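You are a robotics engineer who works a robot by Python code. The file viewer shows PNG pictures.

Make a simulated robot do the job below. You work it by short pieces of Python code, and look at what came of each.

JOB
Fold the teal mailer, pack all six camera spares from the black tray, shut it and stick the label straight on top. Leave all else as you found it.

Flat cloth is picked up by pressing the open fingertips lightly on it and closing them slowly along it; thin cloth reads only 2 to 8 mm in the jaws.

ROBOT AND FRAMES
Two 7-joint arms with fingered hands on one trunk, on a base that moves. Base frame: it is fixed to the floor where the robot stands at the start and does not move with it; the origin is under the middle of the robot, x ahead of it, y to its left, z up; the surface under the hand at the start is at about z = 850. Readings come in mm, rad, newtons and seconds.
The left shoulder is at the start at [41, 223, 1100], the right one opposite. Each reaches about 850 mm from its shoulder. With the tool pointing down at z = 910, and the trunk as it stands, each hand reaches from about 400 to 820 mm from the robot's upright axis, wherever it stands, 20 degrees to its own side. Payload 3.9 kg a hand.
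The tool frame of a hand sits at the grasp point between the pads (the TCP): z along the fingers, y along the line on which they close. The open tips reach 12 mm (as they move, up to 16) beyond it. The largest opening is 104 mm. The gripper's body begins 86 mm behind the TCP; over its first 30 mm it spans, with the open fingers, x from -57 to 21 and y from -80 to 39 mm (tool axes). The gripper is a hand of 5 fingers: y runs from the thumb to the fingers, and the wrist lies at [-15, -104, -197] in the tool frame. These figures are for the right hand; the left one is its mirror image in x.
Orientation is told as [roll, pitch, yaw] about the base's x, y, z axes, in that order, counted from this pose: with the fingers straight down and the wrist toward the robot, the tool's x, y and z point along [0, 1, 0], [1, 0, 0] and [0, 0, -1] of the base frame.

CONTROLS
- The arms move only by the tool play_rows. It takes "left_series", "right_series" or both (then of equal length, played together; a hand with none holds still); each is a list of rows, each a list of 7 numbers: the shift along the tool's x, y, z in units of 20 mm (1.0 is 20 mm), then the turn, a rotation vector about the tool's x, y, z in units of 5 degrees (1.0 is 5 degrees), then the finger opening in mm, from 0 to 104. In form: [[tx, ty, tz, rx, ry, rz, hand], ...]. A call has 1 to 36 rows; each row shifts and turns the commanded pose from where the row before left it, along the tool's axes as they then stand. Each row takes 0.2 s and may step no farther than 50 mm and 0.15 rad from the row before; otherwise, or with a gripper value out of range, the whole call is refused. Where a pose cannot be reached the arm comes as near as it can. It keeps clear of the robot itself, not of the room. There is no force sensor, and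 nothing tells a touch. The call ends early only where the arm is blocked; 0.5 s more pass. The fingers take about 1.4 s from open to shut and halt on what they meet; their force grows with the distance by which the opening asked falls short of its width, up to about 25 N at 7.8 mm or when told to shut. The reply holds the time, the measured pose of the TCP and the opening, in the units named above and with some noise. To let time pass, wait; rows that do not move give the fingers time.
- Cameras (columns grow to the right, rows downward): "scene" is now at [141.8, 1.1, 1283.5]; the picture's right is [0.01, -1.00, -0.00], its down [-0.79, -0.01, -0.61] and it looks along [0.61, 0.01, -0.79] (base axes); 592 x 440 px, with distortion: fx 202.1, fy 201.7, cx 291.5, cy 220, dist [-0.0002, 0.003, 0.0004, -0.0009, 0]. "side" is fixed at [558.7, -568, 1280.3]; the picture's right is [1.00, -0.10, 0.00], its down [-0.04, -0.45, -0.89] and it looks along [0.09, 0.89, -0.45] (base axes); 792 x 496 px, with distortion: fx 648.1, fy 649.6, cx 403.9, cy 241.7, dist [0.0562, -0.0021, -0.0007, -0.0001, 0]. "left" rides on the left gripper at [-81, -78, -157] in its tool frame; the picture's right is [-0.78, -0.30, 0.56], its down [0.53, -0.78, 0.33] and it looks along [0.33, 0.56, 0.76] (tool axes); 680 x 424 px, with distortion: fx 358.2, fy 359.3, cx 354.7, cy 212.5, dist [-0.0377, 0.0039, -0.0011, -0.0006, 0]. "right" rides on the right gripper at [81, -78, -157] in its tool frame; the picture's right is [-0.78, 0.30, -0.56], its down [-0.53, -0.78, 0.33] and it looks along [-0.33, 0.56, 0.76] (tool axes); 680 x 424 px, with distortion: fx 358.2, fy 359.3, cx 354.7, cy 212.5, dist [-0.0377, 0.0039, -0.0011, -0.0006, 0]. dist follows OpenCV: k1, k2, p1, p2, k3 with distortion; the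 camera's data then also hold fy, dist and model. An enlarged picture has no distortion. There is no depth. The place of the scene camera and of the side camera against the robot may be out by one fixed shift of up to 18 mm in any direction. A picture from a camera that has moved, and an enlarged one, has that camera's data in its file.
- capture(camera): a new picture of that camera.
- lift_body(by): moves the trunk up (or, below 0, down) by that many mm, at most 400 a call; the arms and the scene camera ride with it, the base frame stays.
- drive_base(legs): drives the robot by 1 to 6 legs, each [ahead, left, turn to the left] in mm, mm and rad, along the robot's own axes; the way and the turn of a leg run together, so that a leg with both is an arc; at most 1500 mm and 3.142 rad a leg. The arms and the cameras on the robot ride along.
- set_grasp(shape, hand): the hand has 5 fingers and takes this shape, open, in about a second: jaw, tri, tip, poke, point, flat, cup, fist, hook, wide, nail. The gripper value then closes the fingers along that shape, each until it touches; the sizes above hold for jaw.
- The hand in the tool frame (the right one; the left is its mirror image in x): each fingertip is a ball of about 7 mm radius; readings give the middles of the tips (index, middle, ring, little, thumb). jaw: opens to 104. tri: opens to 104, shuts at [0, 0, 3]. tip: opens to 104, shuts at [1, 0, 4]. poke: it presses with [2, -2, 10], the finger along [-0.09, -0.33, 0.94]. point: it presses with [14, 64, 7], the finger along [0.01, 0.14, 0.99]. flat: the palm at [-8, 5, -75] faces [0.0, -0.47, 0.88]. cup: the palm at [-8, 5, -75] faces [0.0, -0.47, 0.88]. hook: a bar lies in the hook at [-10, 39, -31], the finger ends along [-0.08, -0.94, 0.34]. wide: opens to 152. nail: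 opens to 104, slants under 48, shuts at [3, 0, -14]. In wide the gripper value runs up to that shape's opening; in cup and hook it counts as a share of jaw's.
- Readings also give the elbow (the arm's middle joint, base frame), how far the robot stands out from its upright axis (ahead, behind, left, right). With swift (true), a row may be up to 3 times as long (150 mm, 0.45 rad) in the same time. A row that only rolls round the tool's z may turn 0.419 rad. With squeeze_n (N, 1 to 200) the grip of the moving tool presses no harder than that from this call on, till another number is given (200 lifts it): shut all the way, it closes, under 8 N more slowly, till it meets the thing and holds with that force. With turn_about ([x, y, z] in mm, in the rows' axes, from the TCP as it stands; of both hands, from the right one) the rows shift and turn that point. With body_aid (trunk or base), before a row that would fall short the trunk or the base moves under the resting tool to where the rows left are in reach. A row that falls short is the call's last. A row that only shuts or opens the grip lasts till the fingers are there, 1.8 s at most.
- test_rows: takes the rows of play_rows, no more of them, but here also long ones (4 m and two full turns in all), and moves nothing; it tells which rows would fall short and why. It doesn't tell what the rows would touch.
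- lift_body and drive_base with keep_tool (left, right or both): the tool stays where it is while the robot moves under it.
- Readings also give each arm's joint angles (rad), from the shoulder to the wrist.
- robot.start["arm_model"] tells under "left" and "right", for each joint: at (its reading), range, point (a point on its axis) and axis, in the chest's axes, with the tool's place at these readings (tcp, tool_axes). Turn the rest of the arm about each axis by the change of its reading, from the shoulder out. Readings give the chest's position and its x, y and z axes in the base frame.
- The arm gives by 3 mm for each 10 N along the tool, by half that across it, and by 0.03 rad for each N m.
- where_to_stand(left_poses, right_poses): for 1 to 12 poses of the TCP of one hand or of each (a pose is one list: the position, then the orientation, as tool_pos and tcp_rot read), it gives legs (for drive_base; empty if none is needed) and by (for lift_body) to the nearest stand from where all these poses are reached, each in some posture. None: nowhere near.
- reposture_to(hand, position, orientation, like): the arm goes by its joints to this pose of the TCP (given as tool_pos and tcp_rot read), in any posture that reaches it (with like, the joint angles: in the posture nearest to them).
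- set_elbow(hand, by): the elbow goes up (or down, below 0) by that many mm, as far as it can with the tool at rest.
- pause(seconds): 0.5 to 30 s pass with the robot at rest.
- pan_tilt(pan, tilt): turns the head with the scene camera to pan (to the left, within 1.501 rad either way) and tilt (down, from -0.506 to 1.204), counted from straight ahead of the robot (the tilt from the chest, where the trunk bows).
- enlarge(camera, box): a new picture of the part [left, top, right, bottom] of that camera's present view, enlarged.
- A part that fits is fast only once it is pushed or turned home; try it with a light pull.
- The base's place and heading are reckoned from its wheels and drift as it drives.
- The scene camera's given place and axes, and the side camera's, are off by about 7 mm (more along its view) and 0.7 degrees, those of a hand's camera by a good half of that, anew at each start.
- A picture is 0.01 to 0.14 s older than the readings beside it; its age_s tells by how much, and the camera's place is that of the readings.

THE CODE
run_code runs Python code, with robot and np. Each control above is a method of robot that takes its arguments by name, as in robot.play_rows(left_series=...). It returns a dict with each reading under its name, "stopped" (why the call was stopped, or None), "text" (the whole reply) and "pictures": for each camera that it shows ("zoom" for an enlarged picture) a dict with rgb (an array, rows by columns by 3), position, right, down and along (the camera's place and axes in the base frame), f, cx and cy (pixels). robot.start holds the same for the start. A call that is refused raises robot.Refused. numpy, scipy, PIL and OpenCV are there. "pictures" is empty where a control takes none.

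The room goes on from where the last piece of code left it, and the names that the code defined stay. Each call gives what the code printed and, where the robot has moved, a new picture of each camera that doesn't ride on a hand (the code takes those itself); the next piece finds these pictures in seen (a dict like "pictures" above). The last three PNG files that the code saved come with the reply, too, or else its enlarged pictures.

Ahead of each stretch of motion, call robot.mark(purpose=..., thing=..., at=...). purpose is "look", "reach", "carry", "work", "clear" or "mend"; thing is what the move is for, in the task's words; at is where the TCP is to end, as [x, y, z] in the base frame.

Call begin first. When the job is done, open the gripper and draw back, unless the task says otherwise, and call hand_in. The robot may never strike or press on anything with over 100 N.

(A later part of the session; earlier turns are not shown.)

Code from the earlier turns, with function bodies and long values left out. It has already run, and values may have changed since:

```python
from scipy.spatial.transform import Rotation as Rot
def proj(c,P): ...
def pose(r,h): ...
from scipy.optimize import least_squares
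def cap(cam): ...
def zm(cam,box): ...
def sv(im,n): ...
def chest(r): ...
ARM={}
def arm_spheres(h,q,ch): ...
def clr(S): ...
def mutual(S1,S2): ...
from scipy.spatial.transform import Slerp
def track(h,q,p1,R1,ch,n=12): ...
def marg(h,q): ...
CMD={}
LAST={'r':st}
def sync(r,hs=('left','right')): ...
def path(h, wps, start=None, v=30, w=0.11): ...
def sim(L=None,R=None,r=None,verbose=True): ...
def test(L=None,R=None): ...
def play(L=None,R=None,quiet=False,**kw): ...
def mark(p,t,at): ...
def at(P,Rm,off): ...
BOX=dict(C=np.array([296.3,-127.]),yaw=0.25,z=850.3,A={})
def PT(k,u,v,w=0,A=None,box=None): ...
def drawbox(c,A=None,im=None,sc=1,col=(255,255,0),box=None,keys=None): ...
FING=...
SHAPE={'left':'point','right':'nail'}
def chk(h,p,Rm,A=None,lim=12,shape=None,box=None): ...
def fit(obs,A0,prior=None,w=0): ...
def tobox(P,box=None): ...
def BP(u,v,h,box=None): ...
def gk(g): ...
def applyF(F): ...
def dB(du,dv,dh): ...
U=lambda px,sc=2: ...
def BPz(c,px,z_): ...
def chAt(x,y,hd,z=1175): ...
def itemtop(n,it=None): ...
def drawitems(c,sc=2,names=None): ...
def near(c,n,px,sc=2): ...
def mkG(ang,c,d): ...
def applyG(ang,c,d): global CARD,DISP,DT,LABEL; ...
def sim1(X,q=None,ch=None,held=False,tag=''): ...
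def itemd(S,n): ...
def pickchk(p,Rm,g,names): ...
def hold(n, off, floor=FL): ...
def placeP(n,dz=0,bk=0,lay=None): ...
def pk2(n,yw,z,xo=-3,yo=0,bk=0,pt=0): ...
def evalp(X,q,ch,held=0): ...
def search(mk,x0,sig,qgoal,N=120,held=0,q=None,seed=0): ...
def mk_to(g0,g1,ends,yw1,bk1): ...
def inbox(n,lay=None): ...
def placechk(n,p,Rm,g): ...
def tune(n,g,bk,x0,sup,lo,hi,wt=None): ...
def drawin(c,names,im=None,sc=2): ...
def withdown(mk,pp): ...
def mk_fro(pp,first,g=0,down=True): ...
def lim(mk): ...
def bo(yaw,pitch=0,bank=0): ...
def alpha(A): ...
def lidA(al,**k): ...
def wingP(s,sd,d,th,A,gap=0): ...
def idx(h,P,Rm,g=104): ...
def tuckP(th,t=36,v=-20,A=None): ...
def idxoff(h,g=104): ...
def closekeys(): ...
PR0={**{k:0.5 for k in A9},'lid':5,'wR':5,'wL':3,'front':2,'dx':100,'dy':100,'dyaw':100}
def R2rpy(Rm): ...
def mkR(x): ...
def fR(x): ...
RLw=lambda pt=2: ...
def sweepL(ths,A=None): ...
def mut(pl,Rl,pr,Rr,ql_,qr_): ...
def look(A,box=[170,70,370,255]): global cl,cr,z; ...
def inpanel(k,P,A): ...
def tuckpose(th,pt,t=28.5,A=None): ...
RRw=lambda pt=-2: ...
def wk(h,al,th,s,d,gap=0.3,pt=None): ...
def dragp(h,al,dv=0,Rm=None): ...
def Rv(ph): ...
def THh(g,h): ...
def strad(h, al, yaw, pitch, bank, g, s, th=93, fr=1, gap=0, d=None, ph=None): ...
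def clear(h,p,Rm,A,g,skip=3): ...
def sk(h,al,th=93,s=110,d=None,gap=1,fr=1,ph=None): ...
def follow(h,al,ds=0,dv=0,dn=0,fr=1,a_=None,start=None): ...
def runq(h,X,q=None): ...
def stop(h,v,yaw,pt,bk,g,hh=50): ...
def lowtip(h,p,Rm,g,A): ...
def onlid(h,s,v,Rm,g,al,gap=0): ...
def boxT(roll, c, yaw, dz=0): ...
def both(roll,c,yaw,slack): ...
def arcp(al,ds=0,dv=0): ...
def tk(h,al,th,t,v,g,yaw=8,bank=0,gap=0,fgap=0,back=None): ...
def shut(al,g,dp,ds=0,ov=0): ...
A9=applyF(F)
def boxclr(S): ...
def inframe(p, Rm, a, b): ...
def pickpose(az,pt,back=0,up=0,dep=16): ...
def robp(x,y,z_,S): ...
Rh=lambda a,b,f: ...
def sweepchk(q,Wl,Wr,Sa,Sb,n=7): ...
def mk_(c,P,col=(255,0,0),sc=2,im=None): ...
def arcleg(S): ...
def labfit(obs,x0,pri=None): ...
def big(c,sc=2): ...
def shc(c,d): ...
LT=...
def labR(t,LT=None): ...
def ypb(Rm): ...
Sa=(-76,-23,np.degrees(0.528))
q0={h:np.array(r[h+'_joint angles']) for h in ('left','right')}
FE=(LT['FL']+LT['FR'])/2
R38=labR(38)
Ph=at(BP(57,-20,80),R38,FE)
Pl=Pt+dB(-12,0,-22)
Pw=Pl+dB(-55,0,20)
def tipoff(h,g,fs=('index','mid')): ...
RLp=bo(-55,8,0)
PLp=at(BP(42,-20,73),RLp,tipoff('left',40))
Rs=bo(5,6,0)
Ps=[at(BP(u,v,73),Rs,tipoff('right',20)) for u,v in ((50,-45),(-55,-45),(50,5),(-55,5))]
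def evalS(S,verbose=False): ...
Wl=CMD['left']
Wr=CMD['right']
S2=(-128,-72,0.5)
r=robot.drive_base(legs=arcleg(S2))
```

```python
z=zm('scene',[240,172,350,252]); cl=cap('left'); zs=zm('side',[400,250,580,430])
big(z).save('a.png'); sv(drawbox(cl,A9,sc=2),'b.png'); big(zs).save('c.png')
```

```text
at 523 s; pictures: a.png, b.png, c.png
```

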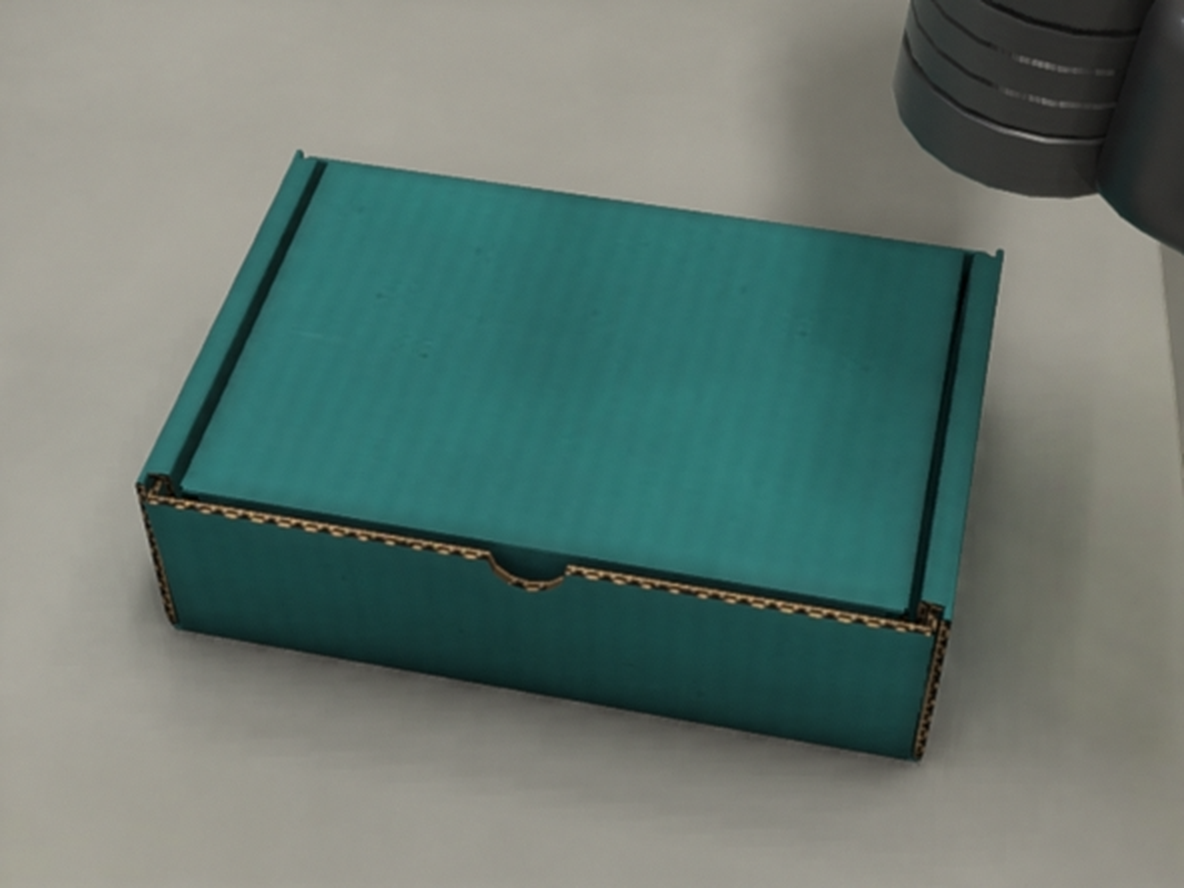

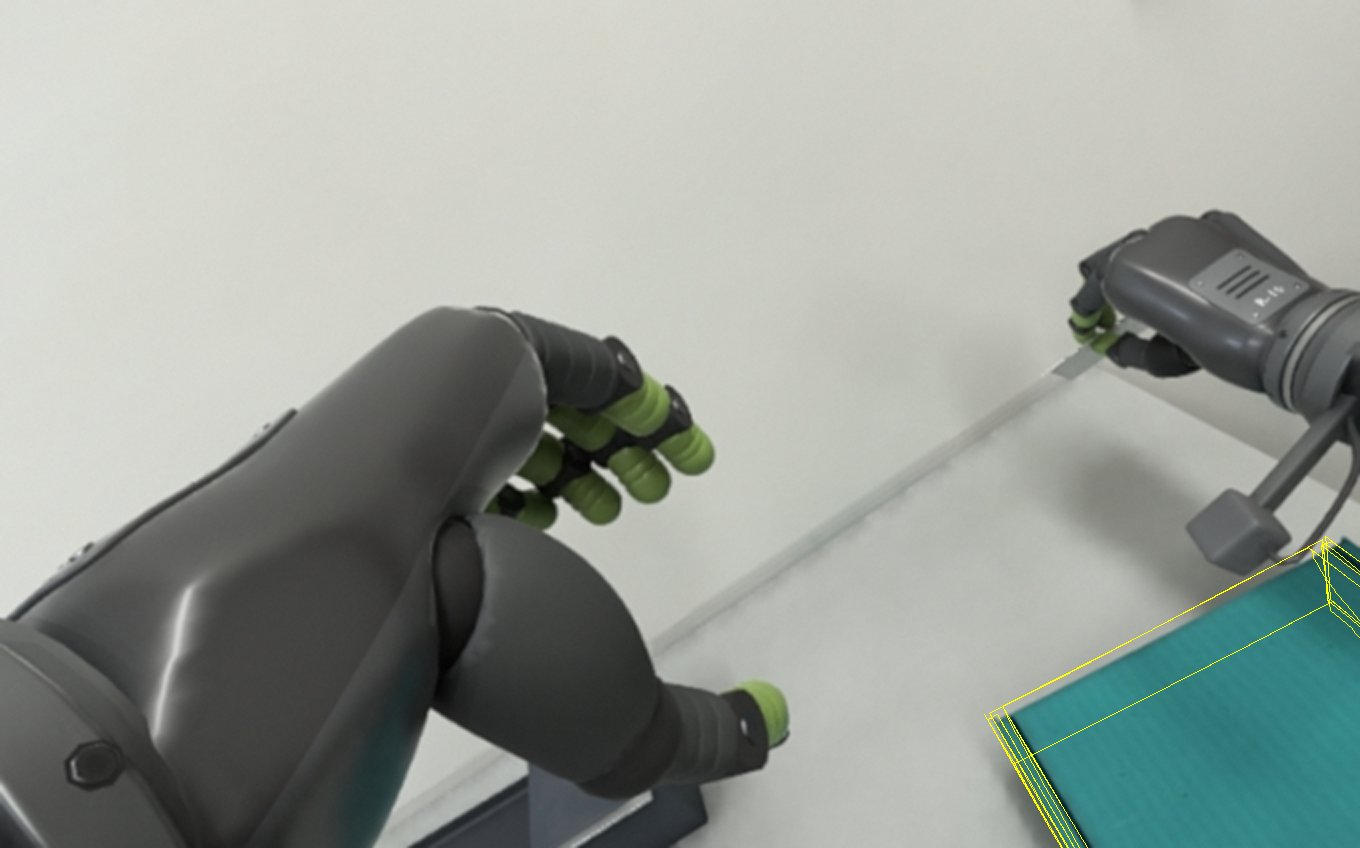

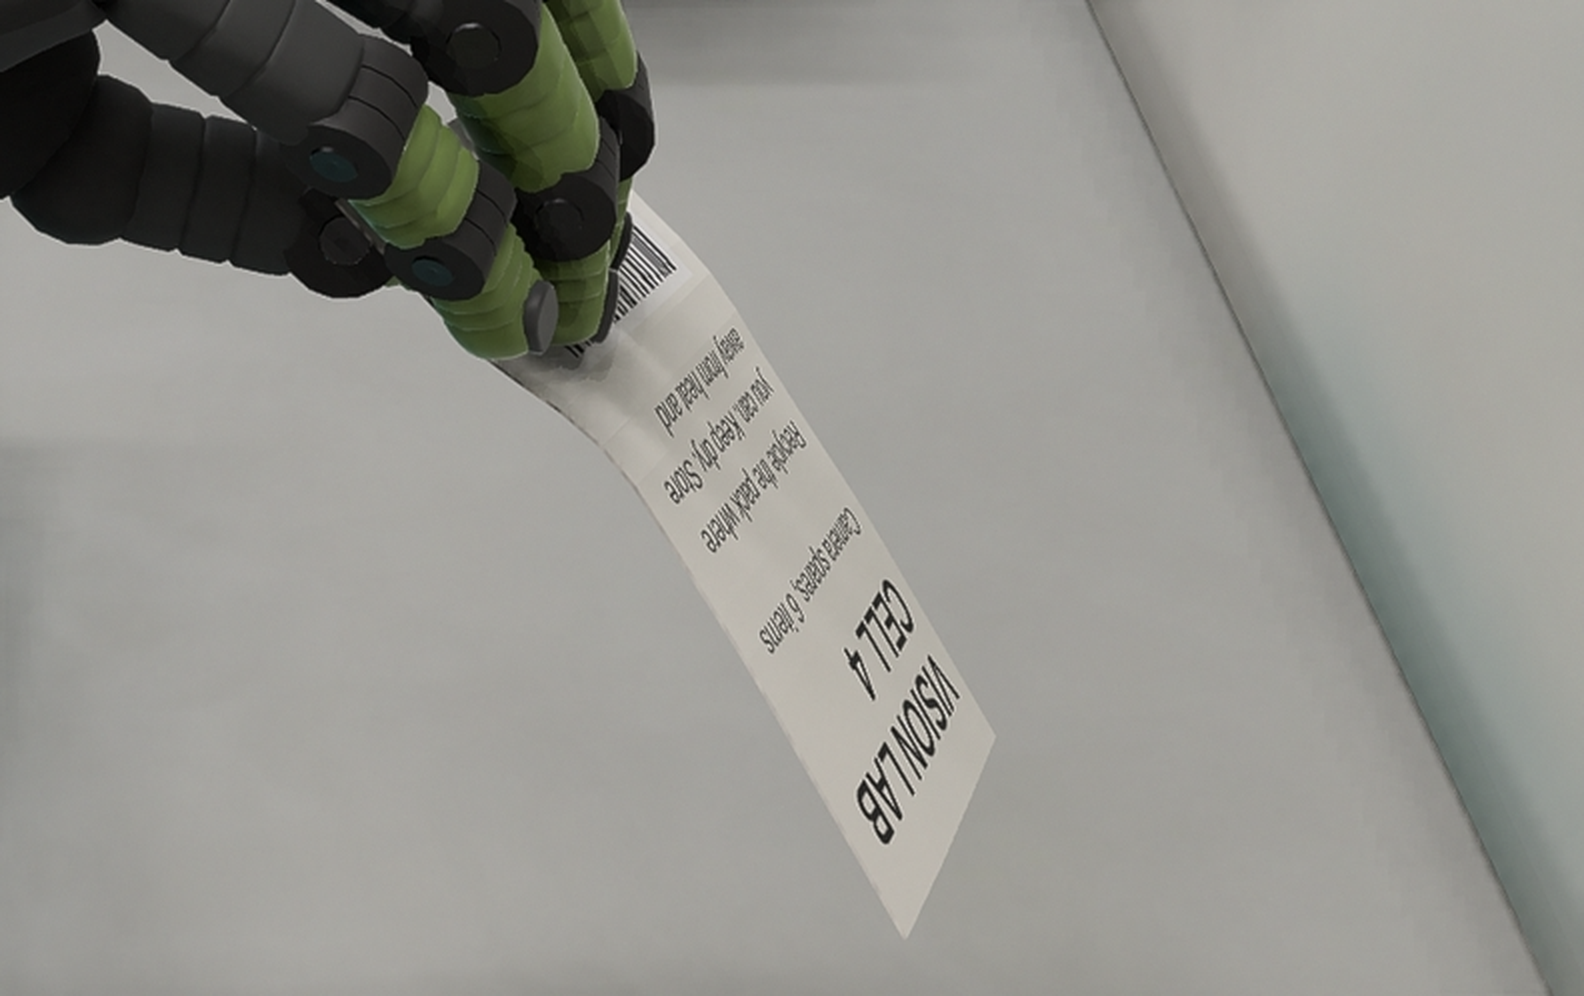

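```python
F=fit([(z,2,[('base',-73.5,113.3,177,628),('base',-73.5,-113.3,918,761),('lid',282.5,101.3,182,485),('lid',282.5,-101.3,908,610),('back',138.5,110.3,304,156),('back',138.5,-110.3,996,255)])],{**A9,'dx':0,'dy':0,'dyaw':0},prior={**PR0,'lid':0.5,'front':0.5})
A9=applyF(F); print(BOX)
for n,px,h in (('BL',(299,150),67),('BR',(1002,250),67),('FLo',(137,484),67),('FRo',(951,621),67),('lidFL',(182,485),64),('lidFR',(908,610),64),('lidBL',(327,161),66),('lidBR',(963,252),66)):
    print(n,tobox(BPz(z,px,850.8+h)).round(1))
sv(drawbox(z,A9,sc=2),'a.png'); zl=zm('left',[480,250,680,424]); sv(drawbox(zl,A9,sc=2),'b.png'); zd=zm('side',[60,270,350,496]); sv(drawbox(zd,A9,sc=2),'c.png')
print(tobox(PT('lid',282.5,0,0,A9)),tobox(PT('lid',140,0,0,A9)))
```

```text
{'back': 89.5, 'lid': 91.2, 'front': 85.0, 'oR': 90.0, 'sR': 84.0, 'iR': 96.0, 'eBR': 90.0, 'eFR': 90.0, 'eFL': 90.0, 'eBL': 90.0, 'oL': 90.1, 'sL': 84.0, 'iL': 96.0, 'wR': 88.0, 'wL': 87.1, 'tuck': 90.0, 'dx': -6.6, 'dy': 0.7, 'dyaw': 0.0} rms 1.01 max 1.9
{'C': array([433.165, -69.762]), 'yaw': -11.300000000000002, 'z': 850.8, 'A': {'wR': 30.7, 'back': 64, 'lid': 0.1, 'front': 74, 'eBR': 67, 'eFR': 67}}
BL [[ 75.1 113.7  67. ]]
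BR [[  75.5 -113.5   67. ]]
FLo [[-75.8 113.9  67. ]]
FRo [[ -75.2 -114.    67. ]]
lidFL [[-70.9 102.7  64. ]]
lidFR [[ -71.5 -102.5   64. ]]
lidBL [[ 72.8 103.6  66. ]]
lidBR [[  73.1 -101.9   66. ]]
[[-69.922  -0.     63.238]] [[72.567  0.    64.979]]
at 523 s; pictures: a.png, b.png, c.png
```

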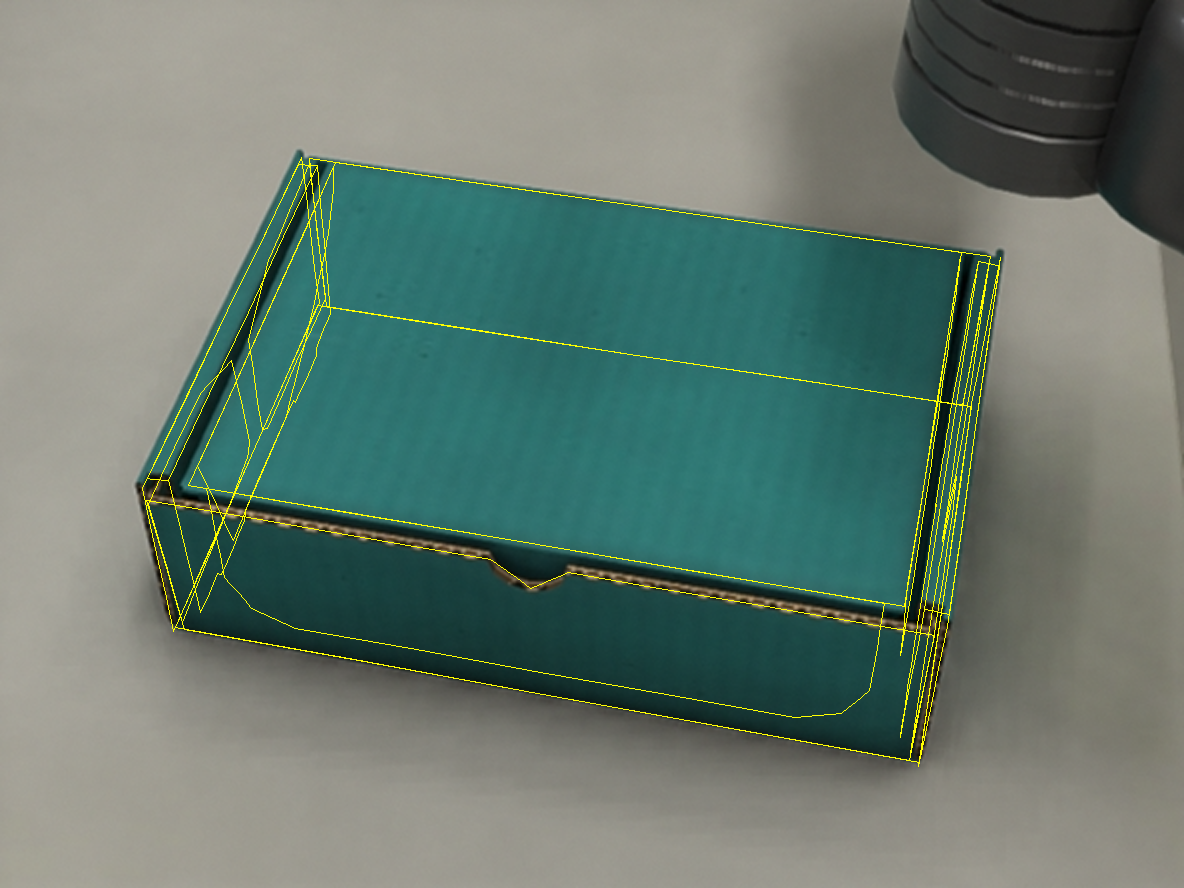

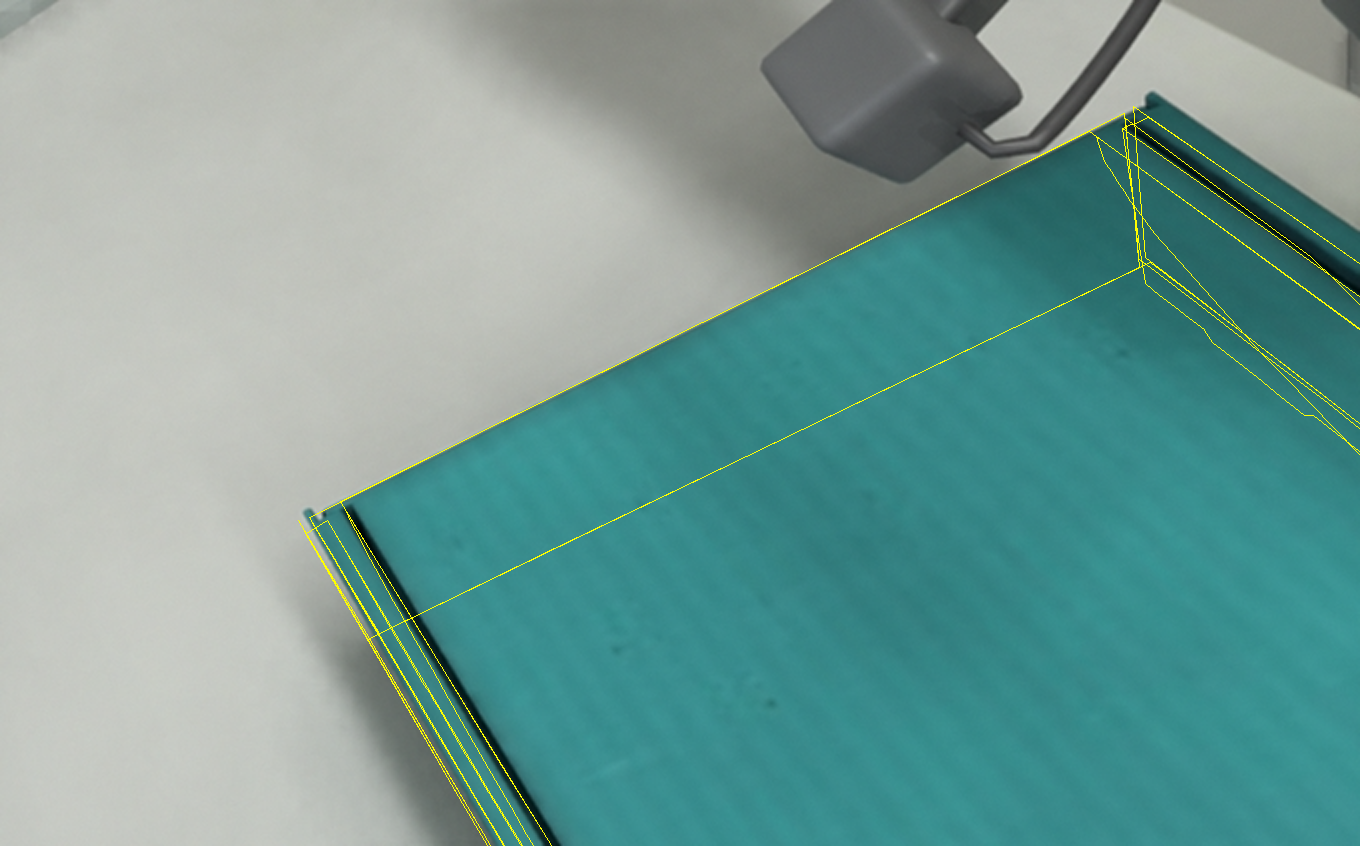

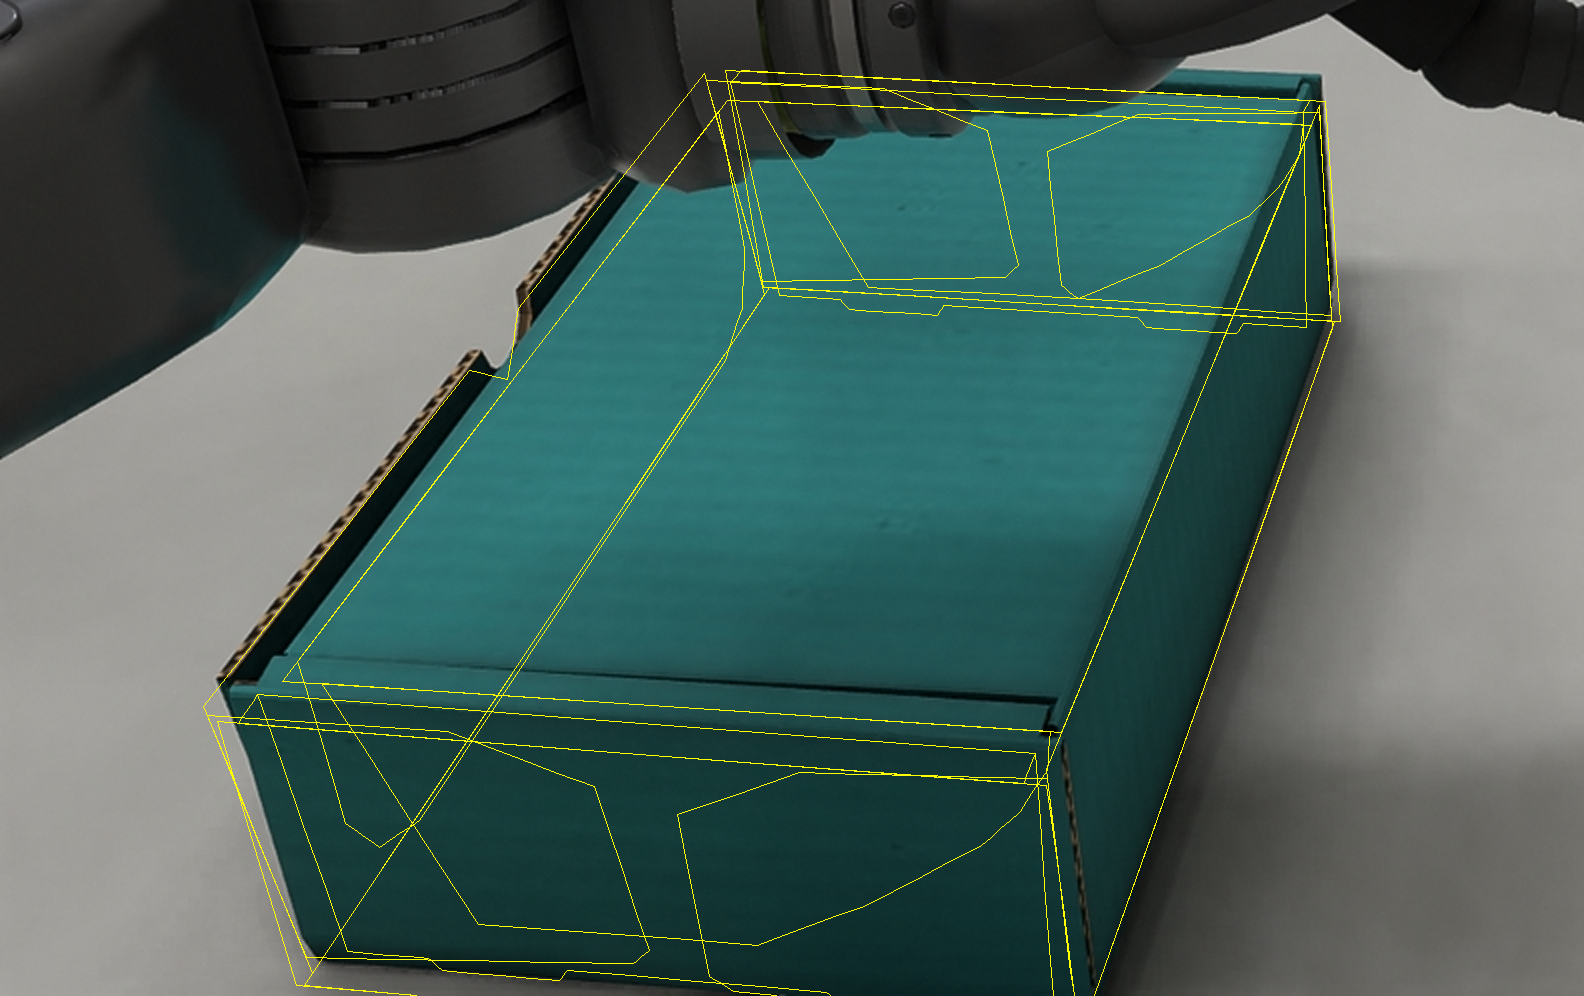

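```python
def camfix(c,obs,sc=2,rot=0.3,pos=20):
    # obs: [(P,px)], returns a function that corrects any picture of this camera
    def ap(c_,x):
        c2=dict(c_); Rr=Rot.from_rotvec(np.radians(x[3:])).as_matrix(); c2['position']=np.array(c_['position'],float)+x[:3]
        for k in ('right','down','along'): c2[k]=Rr@np.array(c_[k],float)
        return c2
    def f(x):
        c2=ap(c,x); o=[]
        for P,px in obs: o+=list((proj(c2,P)[0]-U(px,sc))*((P-c2['position'])@c2['along'])/c2['f'])
        return np.r_[o,x[:3]/pos,x[3:]/rot*0.5]
    s=least_squares(f,np.zeros(6)); print(s.x.round(2),'res',np.abs(s.fun[:-6]).max().round(2)); return lambda c_:ap(c_,s.x)
SF=camfix(zd,[(BP(75.3,-113.8,67),(1062,735)),(BP(-75.5,-113.9,67),(228,686)),(BP(75.3,113.8,67),(1321,75))],pos=8)
r=LAST['r']; ch=chest(r)
R38=labR(39); Ph=at(BP(57,-20,78),R38,FE)
RLp=bo(-55,8,0); PLp=at(BP(42,-20,73),RLp,tipoff('left',40)); PLh=PLp+dB(5,65,55)
Rr_=path('right',[(Ph+dB(45,-15,32),Slerp([0,1],Rot.from_matrix([CMD['right'][1],R38]))(0.8).as_matrix(),0,6),(Ph,R38,0,4)])
Lr_=path('left',[(PLh,RLp,40,len(Rr_))])
print(len(Rr_),len(Lr_)); q=sim(Lr_,Rr_); print({h:q[h].round(2) for h in q}); test(Lr_,Rr_)
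for x in Rr_: print(tobox(x[0]).round(),[tobox(x[0]+x[1]@LT[k]).round().tolist() for k in ('FL','FR')],chk('right',x[0],x[1],A9,lim=20))
print(chk('left',PLh,RLp,A9,lim=40,shape='j40'))
```

```text
[ -4.46 -10.06  -1.14   0.13   0.13  -0.59] res 0.7
10 10
sim rows 10 card,wall,table,jointmargin,err {'left': [131.0, 290.0, 193.0, 0.69, 0.0], 'right': [337.0, 259.0, 48.0, 0.6, 0.0]} mutual 114
{'left': array([ 1.71,  0.29, -1.7 ,  0.95,  1.98, -1.11, -0.58]), 'right': array([ 0.81,  0.48, -1.32,  1.9 , -0.92, -1.2 ,  1.87])}
every row is in reach
left fingertips at the last pose, as now bent (base frame): [[484.0, -46.0, 977.0], [500.0, -39.0, 977.0], [516.0, -34.0, 980.0], [530.0, -31.0, 992.0], [460.0, 24.0, 988.0]]
right fingertips at the last pose, as now bent (base frame): [[420.0, -83.0, 995.0], [422.0, -98.0, 992.0], [422.0, -114.0, 987.0], [414.0, -131.0, 987.0], [415.0, -86.0, 984.0]]
[[180. -66. 183.]] [[[244.0, -62.0, 104.0]], [[232.0, -131.0, 126.0]]] []
[[149. -60. 182.]] [[[215.0, -50.0, 105.0]], [[204.0, -121.0, 124.0]]] []
[[115. -54. 180.]] [[[182.0, -38.0, 106.0]], [[174.0, -110.0, 120.0]]] []
[[ 82. -47. 178.]] [[[150.0, -25.0, 106.0]], [[144.0, -98.0, 117.0]]] []
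[[ 53. -41. 175.]] [[[122.0, -14.0, 106.0]], [[117.0, -88.0, 114.0]]] []
[[ 32. -36. 172.]] [[[101.0, -5.0, 105.0]], [[98.0, -79.0, 110.0]]] []
[[ 16. -31. 166.]] [[[86.0, 2.0, 101.0]], [[84.0, -72.0, 104.0]]] []
[[  2. -26. 156.]] [[[72.0, 9.0, 92.0]], [[71.0, -65.0, 94.0]]] []
[[ -8. -23. 147.]] [[[62.0, 14.0, 84.0]], [[61.0, -60.0, 84.0]]] []
[[-13. -21. 140.]] [[[57.0, 17.0, 78.0]], [[57.0, -57.0, 78.0]]] []
[]
at 523 s; pictures: scene, side
```

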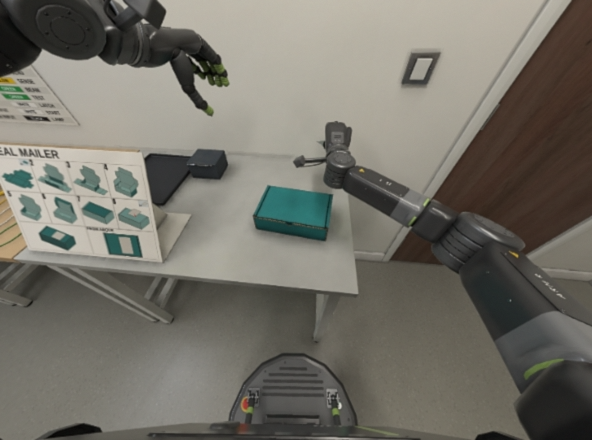

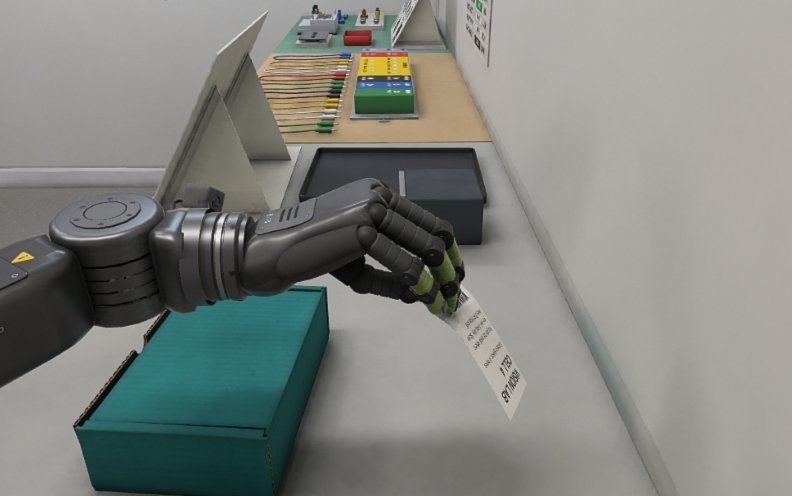

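```python
mark('carry','label',Ph)
r=play(Lr_,Rr_); SHAPE['left']='j40'
z=zm('scene',[240,160,350,252]); cl=cap('left'); cr=cap('right'); zd=SF(zm('side',[110,240,350,440]))
p,Rm=pose(r,'right'); LP=np.array([p+Rm@LT[k] for k in ('NL','FL','FR')]); TG=np.array([BP(u,v,65.5) for u,v in ((57,18),(57,-58),(-57,18),(-57,-58))])
for c,n in ((cl,'a.png'),(cr,'b.png'),(zd,'c.png')): mk_(c,TG,(255,255,0),im=mk_(c,LP)).save(n)
```

```text
t 525.8 stopped None
  left [475.7 -10.5 984.5] err [ 0.5  1.5 -1.8] [-0.1 -0.1  0.1] g 40.4 q [1.71, 0.3, -1.7, 0.97, 1.97, -1.1, -0.57] clr (132, 291, 194)
  right [416.3 -87.1 989.6] err [-0.2  0.4 -1.6] [-0.1  0.2  0.1] g 2.0 q [0.81, 0.48, -1.32, 1.91, -0.93, -1.2, 1.87] clr (338, 444, 49)
at 526 s; pictures: scene, side, a.png, b.png, c.png
```

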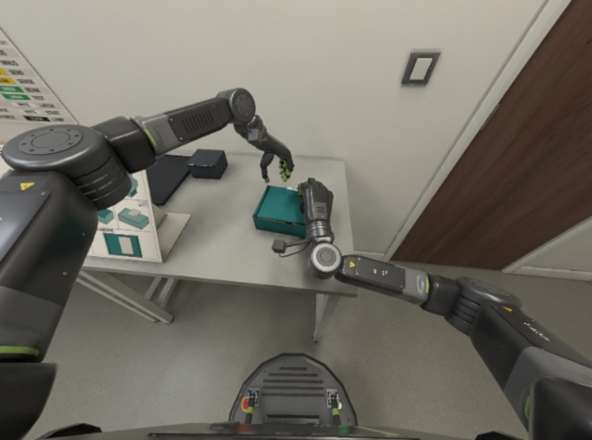

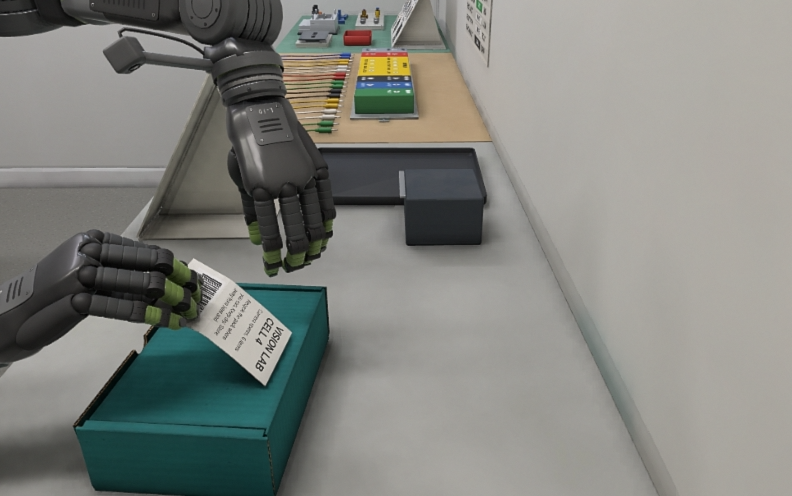

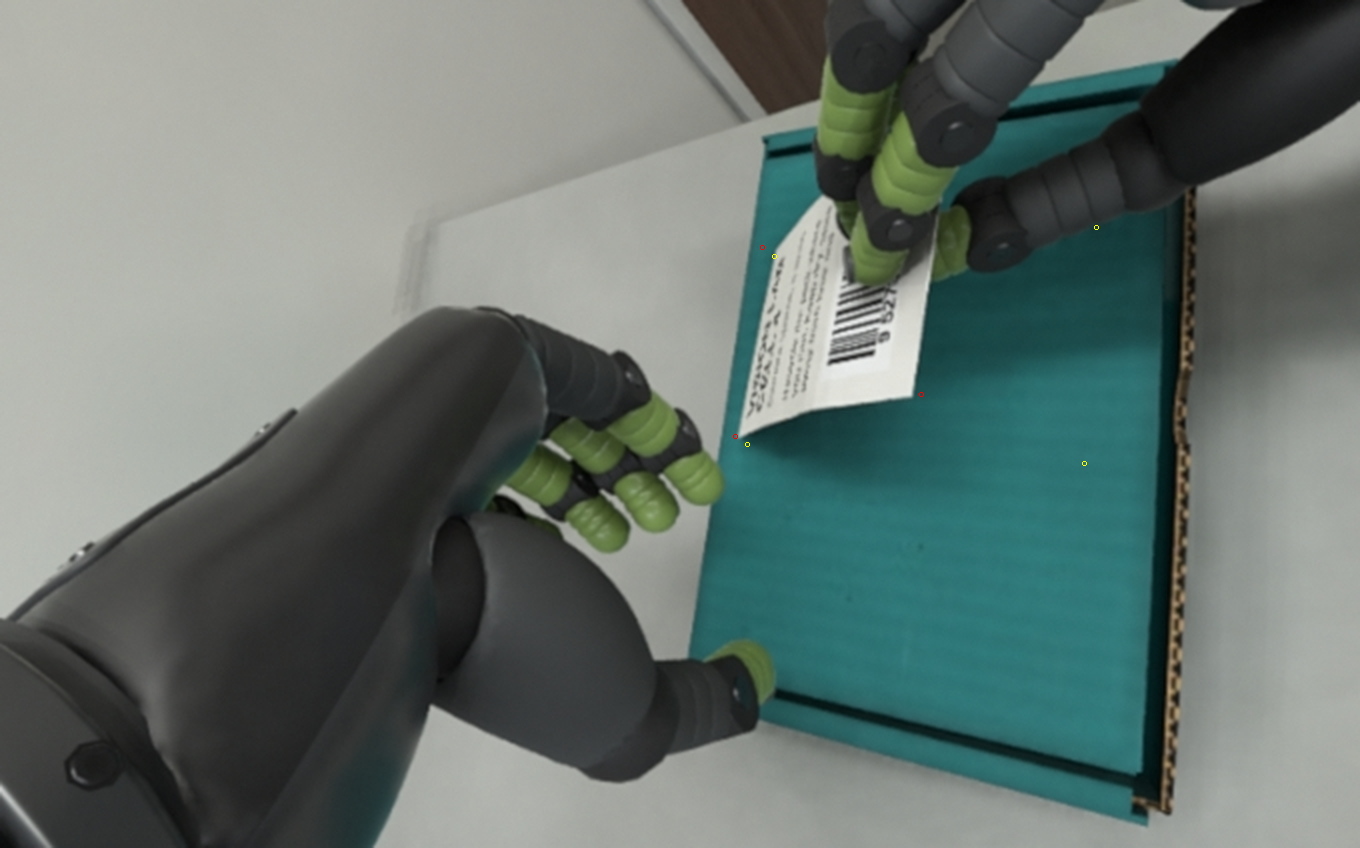

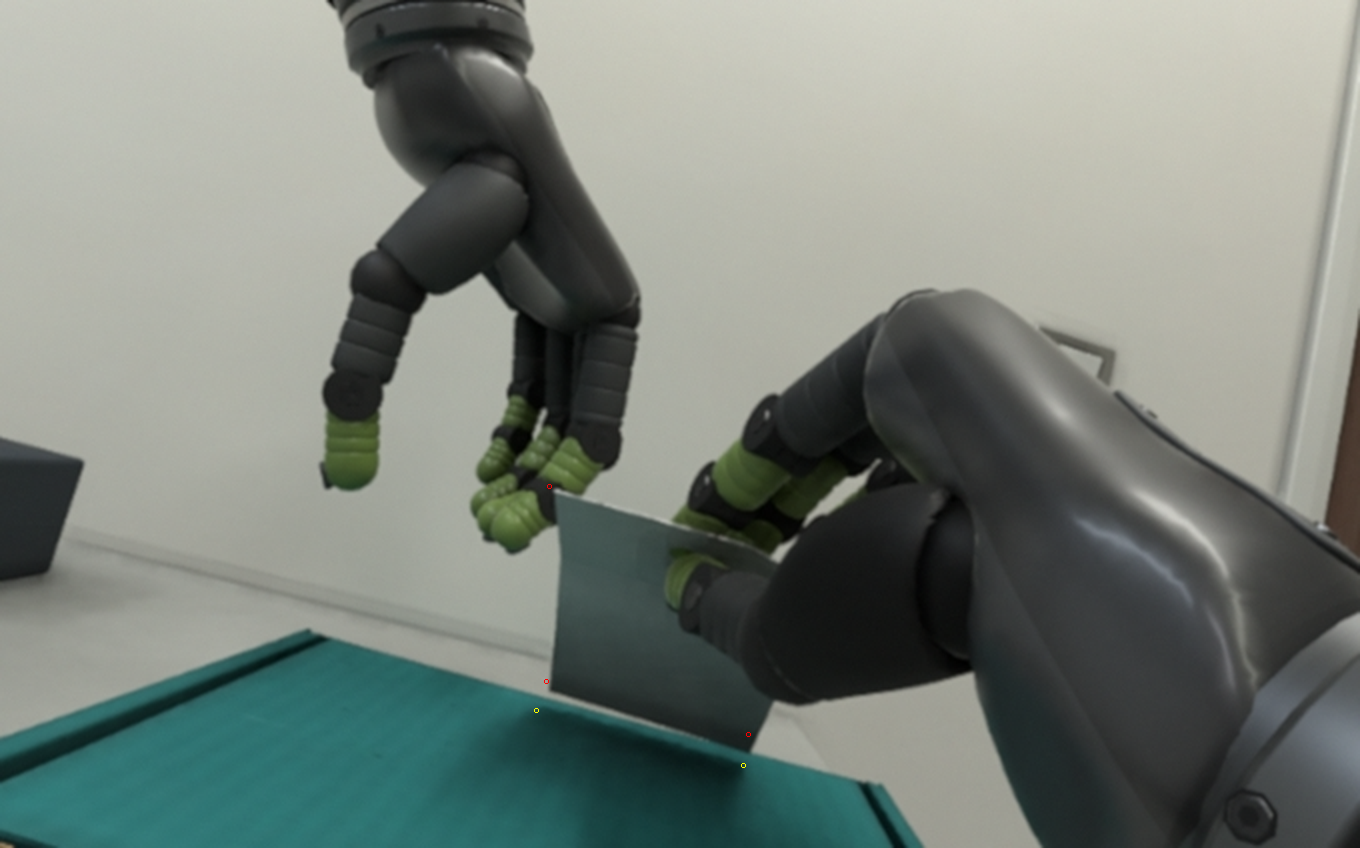

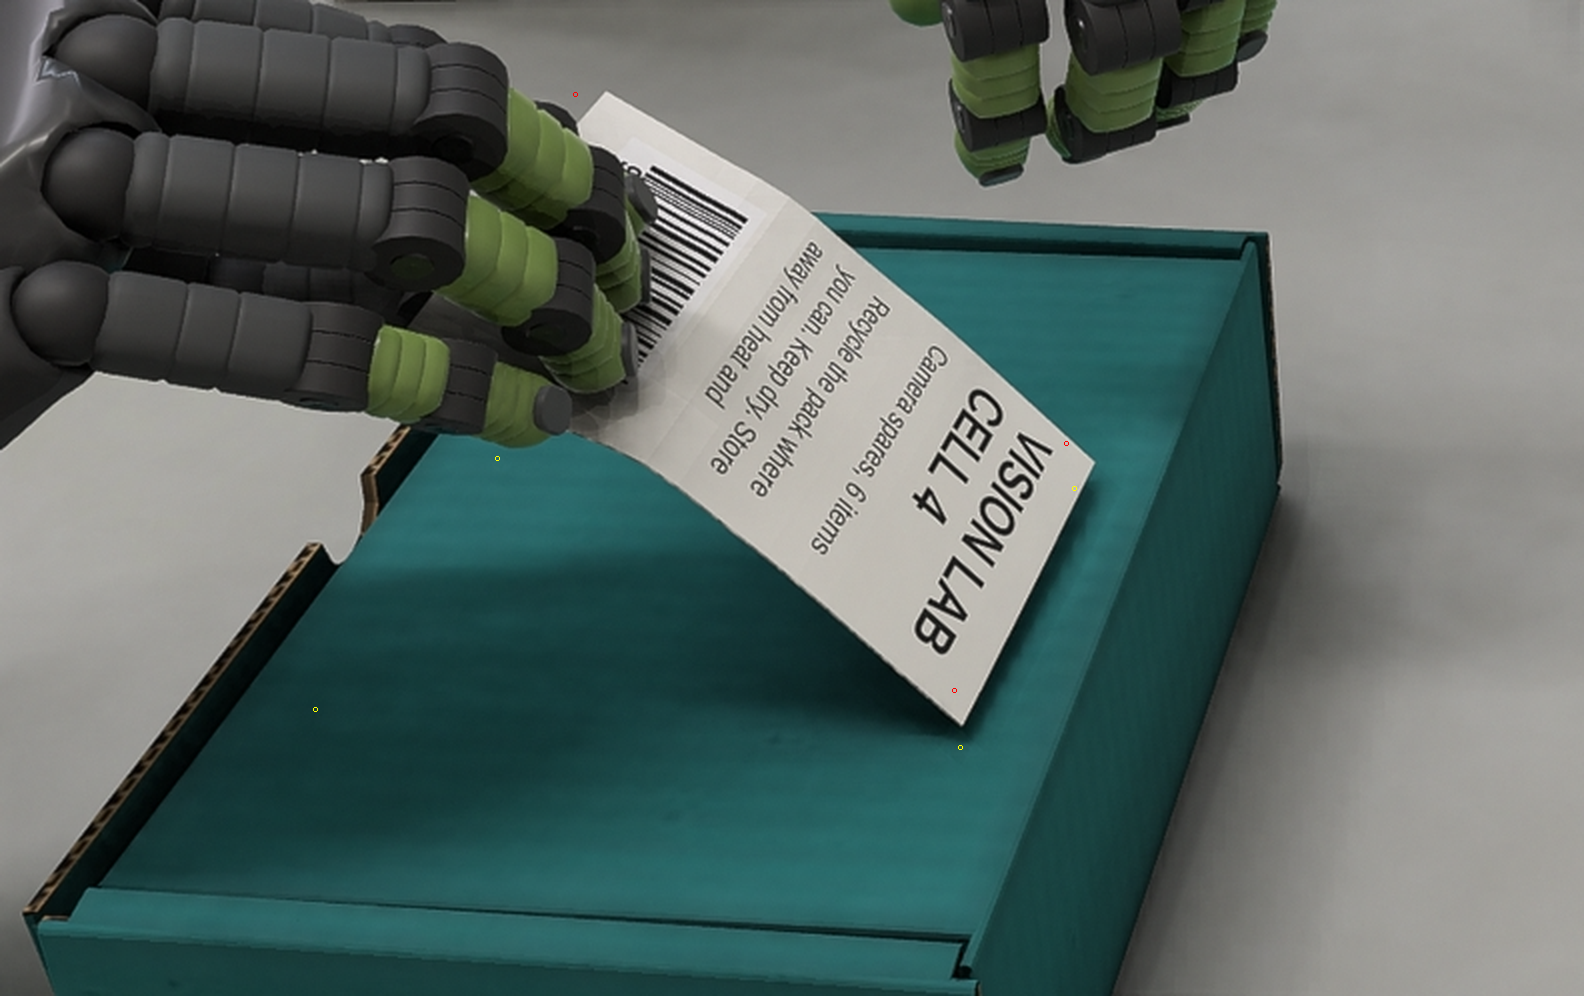

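```python
zl=zm('left',[330,20,620,420]); zr=zm('right',[140,230,460,424])
big(zl).save('a.png'); big(zr).save('b.png'); big(z).save('c.png'); print(zl['rgb'].shape,zr['rgb'].shape)
```

```text
(423, 680, 3) (423, 680, 3)
at 526 s; pictures: a.png, b.png, c.png
```

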